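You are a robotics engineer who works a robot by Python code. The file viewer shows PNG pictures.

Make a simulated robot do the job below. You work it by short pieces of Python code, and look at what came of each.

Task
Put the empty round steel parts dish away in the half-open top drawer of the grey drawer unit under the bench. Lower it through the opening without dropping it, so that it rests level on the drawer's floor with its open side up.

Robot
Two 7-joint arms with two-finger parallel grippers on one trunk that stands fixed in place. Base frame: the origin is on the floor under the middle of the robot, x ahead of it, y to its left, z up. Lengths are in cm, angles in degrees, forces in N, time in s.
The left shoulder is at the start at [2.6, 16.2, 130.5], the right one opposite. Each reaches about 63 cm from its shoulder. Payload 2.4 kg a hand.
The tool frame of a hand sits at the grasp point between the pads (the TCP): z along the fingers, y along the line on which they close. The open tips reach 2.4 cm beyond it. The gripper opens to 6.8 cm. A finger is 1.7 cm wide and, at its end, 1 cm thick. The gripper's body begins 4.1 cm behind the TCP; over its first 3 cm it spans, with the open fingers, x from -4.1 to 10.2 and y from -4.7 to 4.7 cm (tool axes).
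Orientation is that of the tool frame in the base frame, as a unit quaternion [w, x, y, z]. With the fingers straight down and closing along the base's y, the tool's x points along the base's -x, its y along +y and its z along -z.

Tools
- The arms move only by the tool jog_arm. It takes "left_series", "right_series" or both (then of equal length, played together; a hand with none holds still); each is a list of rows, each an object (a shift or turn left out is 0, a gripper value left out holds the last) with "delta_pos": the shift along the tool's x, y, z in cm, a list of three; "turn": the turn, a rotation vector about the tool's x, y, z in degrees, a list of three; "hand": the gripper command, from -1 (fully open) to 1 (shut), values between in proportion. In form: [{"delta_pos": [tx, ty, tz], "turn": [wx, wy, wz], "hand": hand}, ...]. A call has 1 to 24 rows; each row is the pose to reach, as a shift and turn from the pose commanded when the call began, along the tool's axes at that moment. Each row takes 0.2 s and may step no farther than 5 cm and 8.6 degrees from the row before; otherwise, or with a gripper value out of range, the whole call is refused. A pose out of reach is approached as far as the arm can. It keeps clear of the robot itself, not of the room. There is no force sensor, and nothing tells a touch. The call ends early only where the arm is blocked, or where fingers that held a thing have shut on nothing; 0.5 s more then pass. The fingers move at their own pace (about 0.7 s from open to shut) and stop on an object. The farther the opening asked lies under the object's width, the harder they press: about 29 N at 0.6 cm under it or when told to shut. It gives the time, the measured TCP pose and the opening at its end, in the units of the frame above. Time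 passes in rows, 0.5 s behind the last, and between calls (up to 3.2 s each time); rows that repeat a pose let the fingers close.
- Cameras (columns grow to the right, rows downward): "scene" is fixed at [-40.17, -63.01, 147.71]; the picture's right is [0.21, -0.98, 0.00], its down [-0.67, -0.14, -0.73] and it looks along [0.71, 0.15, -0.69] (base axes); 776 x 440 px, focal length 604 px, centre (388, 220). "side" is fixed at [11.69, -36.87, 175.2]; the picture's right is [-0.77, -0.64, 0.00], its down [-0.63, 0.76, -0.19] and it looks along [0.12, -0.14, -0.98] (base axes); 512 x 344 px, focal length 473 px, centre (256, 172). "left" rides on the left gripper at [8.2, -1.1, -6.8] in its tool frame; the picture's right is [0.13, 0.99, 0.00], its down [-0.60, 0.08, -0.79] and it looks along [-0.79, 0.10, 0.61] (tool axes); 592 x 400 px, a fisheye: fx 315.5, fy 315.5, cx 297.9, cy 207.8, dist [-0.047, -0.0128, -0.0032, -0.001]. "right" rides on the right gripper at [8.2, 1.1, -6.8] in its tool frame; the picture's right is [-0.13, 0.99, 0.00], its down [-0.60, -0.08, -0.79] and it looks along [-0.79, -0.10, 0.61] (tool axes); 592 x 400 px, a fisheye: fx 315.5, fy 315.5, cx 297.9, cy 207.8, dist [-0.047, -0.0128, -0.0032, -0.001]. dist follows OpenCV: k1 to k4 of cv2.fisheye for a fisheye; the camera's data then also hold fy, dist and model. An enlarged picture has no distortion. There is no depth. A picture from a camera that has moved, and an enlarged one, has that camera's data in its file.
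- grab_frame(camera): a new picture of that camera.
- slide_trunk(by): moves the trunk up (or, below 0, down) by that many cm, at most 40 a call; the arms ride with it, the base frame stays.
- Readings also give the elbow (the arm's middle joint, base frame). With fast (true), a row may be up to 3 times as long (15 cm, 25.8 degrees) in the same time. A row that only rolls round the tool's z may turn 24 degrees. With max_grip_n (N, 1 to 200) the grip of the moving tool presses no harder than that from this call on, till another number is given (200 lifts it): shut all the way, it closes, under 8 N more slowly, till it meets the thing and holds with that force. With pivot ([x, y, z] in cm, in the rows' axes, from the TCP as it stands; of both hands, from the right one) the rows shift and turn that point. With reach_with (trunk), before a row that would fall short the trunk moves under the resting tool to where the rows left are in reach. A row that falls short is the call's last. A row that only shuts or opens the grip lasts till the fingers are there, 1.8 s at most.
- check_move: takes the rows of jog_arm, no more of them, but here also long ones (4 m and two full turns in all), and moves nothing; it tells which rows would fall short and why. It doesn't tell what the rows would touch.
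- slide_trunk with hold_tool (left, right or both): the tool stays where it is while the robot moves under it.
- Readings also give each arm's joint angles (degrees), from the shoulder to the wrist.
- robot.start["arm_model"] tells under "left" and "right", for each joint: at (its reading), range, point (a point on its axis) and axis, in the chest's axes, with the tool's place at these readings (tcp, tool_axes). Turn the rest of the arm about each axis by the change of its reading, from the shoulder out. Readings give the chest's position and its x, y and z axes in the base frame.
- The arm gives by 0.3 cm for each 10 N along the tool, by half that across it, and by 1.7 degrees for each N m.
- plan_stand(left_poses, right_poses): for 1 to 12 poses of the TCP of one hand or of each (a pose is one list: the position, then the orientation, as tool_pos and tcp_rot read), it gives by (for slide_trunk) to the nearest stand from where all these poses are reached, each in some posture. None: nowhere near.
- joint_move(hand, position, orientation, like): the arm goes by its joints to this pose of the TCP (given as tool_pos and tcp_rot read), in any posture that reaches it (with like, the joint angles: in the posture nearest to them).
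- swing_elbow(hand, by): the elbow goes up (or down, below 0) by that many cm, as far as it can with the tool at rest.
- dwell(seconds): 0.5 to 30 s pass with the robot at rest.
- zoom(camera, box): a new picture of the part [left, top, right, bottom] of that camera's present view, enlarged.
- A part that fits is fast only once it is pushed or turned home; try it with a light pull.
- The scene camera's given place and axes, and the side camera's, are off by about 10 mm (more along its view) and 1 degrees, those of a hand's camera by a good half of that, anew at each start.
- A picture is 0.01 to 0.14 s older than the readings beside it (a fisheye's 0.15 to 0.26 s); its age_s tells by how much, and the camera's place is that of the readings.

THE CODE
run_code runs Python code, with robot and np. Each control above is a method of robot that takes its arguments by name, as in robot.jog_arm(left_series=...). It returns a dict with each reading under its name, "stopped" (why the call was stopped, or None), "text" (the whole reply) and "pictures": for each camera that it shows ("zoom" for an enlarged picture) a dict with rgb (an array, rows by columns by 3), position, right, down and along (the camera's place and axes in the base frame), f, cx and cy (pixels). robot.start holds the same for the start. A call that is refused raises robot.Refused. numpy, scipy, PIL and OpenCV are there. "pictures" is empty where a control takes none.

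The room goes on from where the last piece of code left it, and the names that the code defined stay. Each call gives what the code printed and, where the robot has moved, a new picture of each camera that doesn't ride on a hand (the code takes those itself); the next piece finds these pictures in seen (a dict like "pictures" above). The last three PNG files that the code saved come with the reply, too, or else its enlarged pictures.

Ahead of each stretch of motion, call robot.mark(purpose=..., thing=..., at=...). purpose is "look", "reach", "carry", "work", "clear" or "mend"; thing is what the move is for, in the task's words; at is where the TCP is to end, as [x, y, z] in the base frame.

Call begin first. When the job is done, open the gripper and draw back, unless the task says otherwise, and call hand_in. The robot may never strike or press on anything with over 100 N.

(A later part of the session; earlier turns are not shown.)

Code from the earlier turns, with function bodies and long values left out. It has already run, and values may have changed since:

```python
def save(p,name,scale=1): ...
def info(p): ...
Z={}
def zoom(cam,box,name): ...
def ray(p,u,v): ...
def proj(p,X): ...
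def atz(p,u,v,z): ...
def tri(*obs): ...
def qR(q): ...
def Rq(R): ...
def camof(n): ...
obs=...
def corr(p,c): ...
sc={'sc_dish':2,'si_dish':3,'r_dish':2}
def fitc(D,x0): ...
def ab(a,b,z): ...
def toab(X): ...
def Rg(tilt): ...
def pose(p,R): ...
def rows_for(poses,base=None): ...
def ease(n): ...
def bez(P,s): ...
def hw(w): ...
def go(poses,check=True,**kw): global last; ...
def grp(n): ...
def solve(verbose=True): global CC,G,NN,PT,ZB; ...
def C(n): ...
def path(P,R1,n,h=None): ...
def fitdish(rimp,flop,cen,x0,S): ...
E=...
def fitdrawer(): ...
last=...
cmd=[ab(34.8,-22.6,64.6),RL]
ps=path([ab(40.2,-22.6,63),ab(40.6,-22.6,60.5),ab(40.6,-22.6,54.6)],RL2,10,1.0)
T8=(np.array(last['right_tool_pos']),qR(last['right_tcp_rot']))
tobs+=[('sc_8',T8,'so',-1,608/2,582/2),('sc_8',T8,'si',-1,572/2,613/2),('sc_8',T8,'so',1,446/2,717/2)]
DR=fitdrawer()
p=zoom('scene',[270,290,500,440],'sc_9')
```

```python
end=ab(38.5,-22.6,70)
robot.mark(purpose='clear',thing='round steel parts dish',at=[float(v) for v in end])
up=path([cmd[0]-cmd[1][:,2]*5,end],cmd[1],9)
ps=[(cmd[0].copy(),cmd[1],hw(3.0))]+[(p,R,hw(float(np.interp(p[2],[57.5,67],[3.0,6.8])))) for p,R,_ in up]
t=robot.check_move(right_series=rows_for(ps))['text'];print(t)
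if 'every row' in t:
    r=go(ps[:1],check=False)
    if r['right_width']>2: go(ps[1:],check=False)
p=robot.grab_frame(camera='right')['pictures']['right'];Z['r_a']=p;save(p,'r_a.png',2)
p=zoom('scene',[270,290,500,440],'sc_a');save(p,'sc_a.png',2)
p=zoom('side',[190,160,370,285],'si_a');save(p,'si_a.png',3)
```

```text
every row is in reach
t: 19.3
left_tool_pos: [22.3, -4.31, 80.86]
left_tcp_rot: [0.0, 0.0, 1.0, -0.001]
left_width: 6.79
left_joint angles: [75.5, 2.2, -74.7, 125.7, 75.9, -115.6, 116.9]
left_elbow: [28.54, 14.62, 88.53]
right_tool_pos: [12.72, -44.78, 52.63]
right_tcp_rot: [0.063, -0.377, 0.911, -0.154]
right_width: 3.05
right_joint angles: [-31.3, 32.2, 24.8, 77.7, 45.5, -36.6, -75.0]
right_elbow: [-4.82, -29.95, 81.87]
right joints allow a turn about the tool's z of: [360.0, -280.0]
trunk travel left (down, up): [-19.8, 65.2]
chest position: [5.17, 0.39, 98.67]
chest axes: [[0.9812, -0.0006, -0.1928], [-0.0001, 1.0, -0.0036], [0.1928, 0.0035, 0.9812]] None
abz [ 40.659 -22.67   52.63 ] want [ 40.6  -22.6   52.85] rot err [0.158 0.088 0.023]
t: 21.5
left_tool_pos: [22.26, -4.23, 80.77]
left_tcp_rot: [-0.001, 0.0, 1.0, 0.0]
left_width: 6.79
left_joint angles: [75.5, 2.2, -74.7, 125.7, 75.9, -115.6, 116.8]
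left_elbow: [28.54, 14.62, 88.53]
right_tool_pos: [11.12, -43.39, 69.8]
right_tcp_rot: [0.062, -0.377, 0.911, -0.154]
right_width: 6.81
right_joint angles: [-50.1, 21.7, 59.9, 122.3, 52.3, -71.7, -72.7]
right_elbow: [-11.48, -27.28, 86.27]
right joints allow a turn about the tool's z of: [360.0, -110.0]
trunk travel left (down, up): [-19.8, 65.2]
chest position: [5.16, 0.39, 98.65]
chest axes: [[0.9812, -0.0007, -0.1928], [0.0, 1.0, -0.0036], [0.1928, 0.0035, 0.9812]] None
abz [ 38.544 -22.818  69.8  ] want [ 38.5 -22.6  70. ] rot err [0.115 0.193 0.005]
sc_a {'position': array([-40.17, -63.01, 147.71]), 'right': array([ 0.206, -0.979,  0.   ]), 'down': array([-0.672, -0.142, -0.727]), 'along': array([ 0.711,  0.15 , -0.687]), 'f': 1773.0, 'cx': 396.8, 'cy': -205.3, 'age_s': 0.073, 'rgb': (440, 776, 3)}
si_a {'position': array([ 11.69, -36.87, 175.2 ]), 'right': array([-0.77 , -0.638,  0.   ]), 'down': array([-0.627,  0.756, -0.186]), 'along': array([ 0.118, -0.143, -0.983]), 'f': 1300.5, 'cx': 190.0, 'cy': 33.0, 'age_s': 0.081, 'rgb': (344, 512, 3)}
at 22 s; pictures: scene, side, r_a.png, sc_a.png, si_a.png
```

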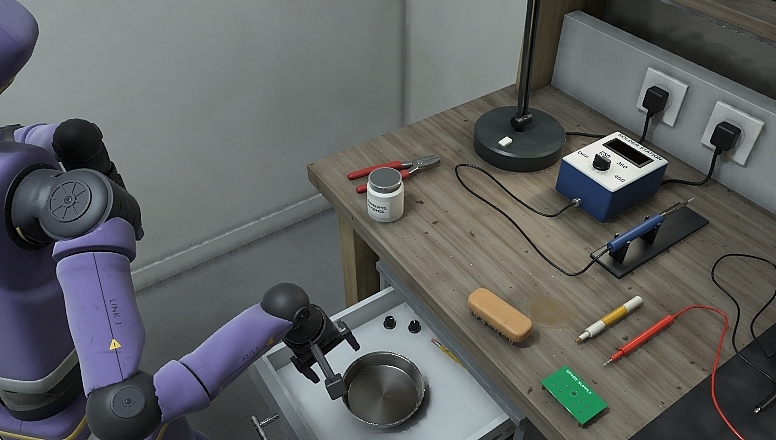

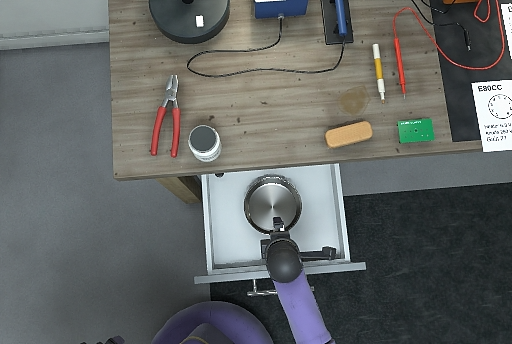

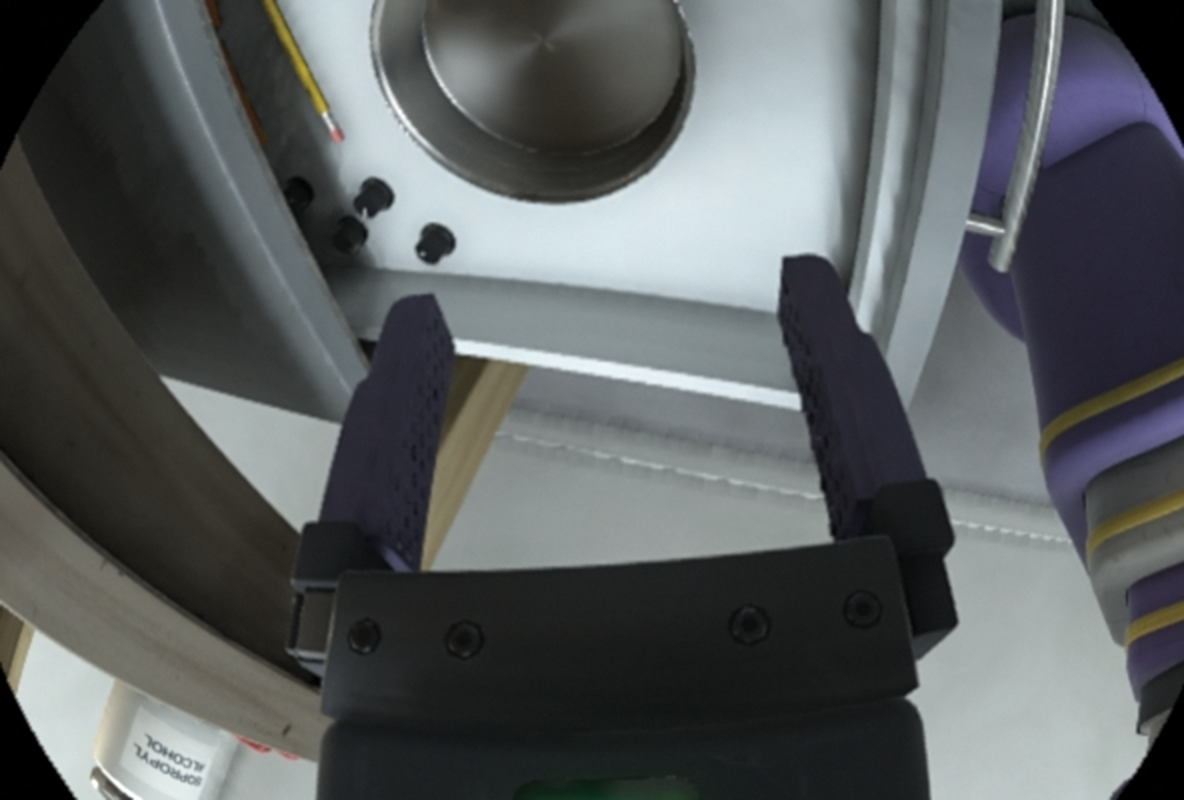

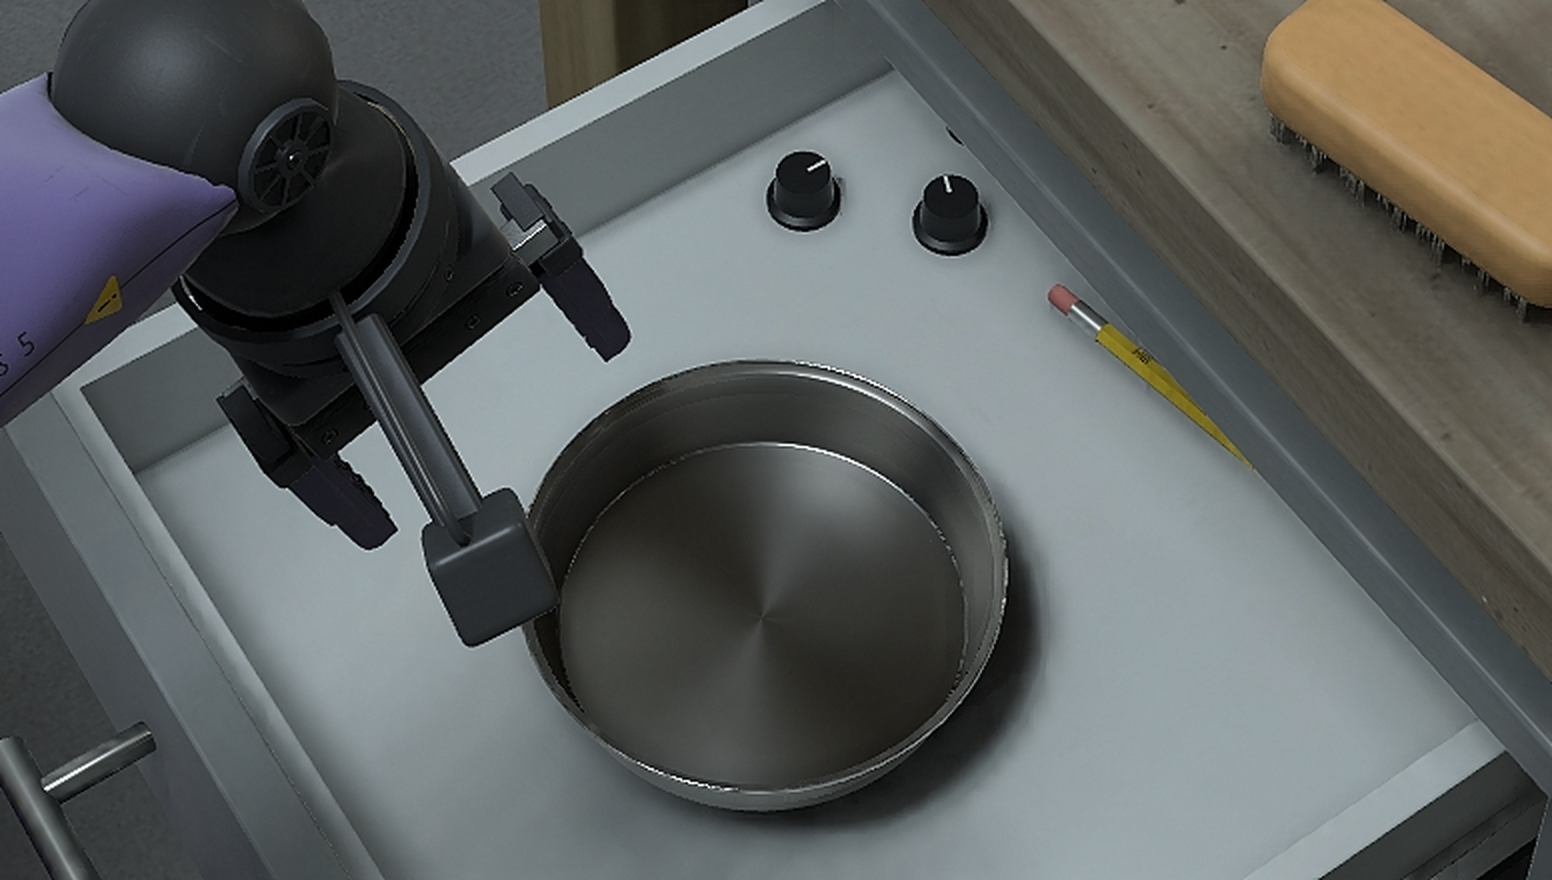

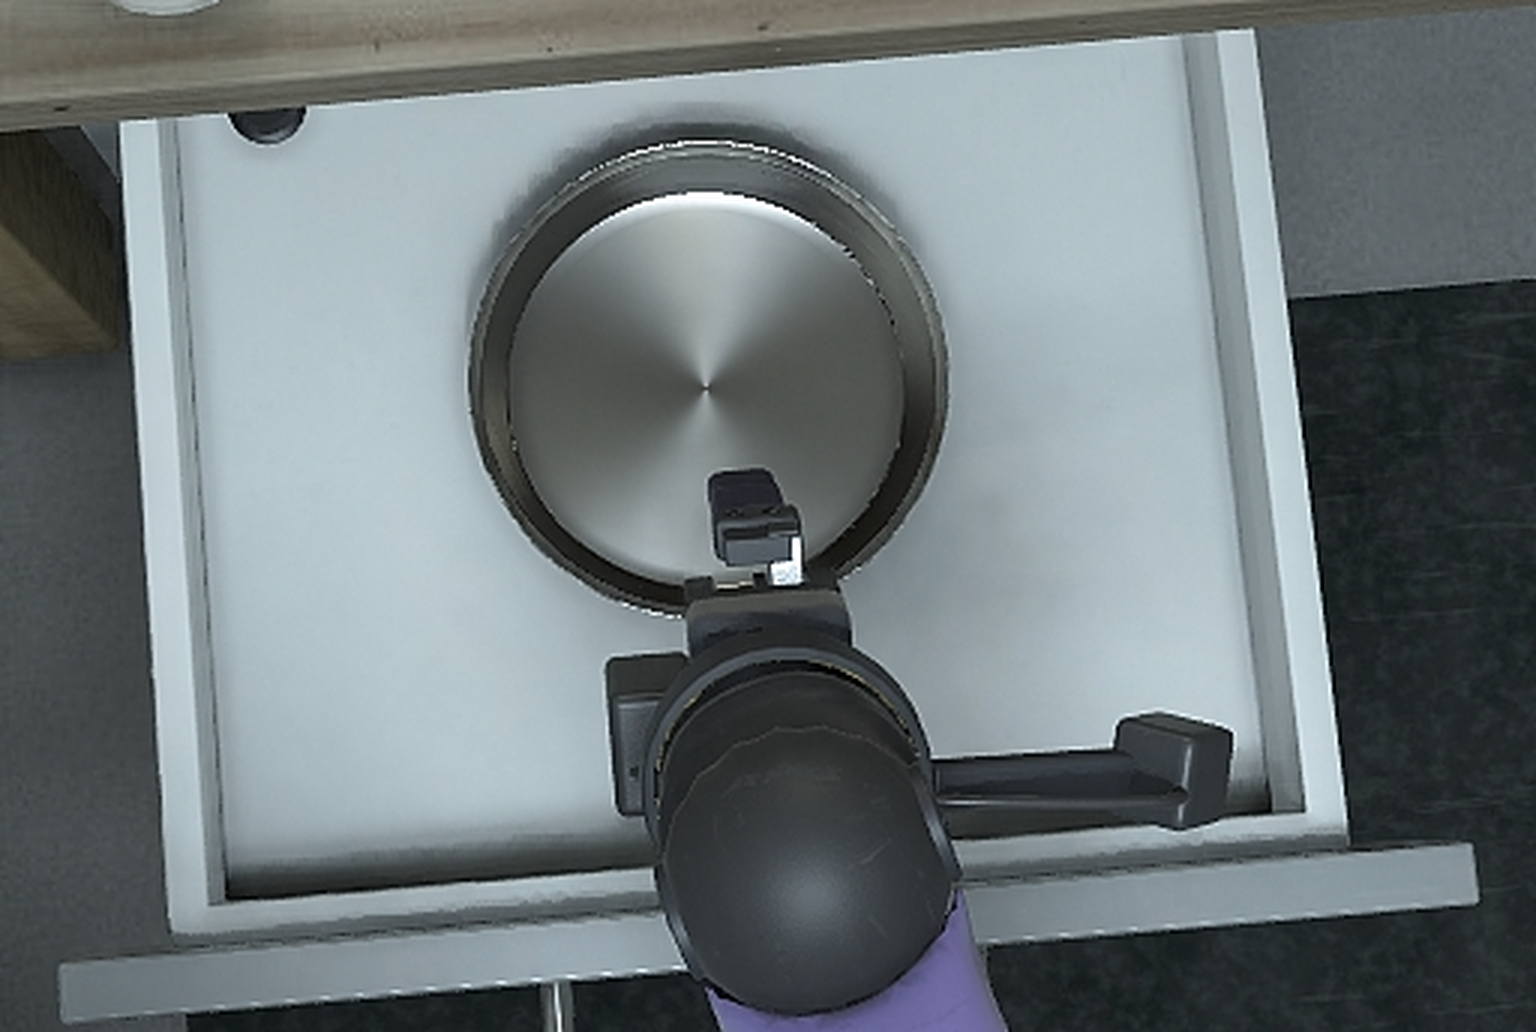

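```python
sc.update({'sc_a':2,'si_a':3,'r_a':2})
xa=fitdish({'sc_a':[(768,359),(1008,577),(925,418),(930,733),(760,794),(600,418),(600,738),(540,668)],'si_a':[(468,380),(949,378),(705,139),(538,208),(878,208),(880,548),(540,548)],'r_a':[(371,40),(695,60),(555,202),(430,155),(660,157)]},
{'sc_a':[(768,444),(965,620),(559,620),(890,481),(640,480)],'si_a':[(509,388),(904,385),(705,192)],'r_a':[(423,30),(455,105),(560,154)]},{'sc_a':(762,619),'si_a':(706,388),'r_a':(543,41)},[48,-22.6,49.7,0,0],sc)
print('inner floor over drawer floor',xa[2]-DR[4],'; over bench before',PT['dish2'][2]-ZB)
```

```text
[ 47.874 -22.558  49.888  -0.405  -0.573] rms 0.11023229937418555
inner floor over drawer floor 1.2863218088118842 ; over bench before 1.1065984347817022
at 22 s; pictures: none, as the robot has not moved
```

Request:
hand_in()

```text
Handed in.
```

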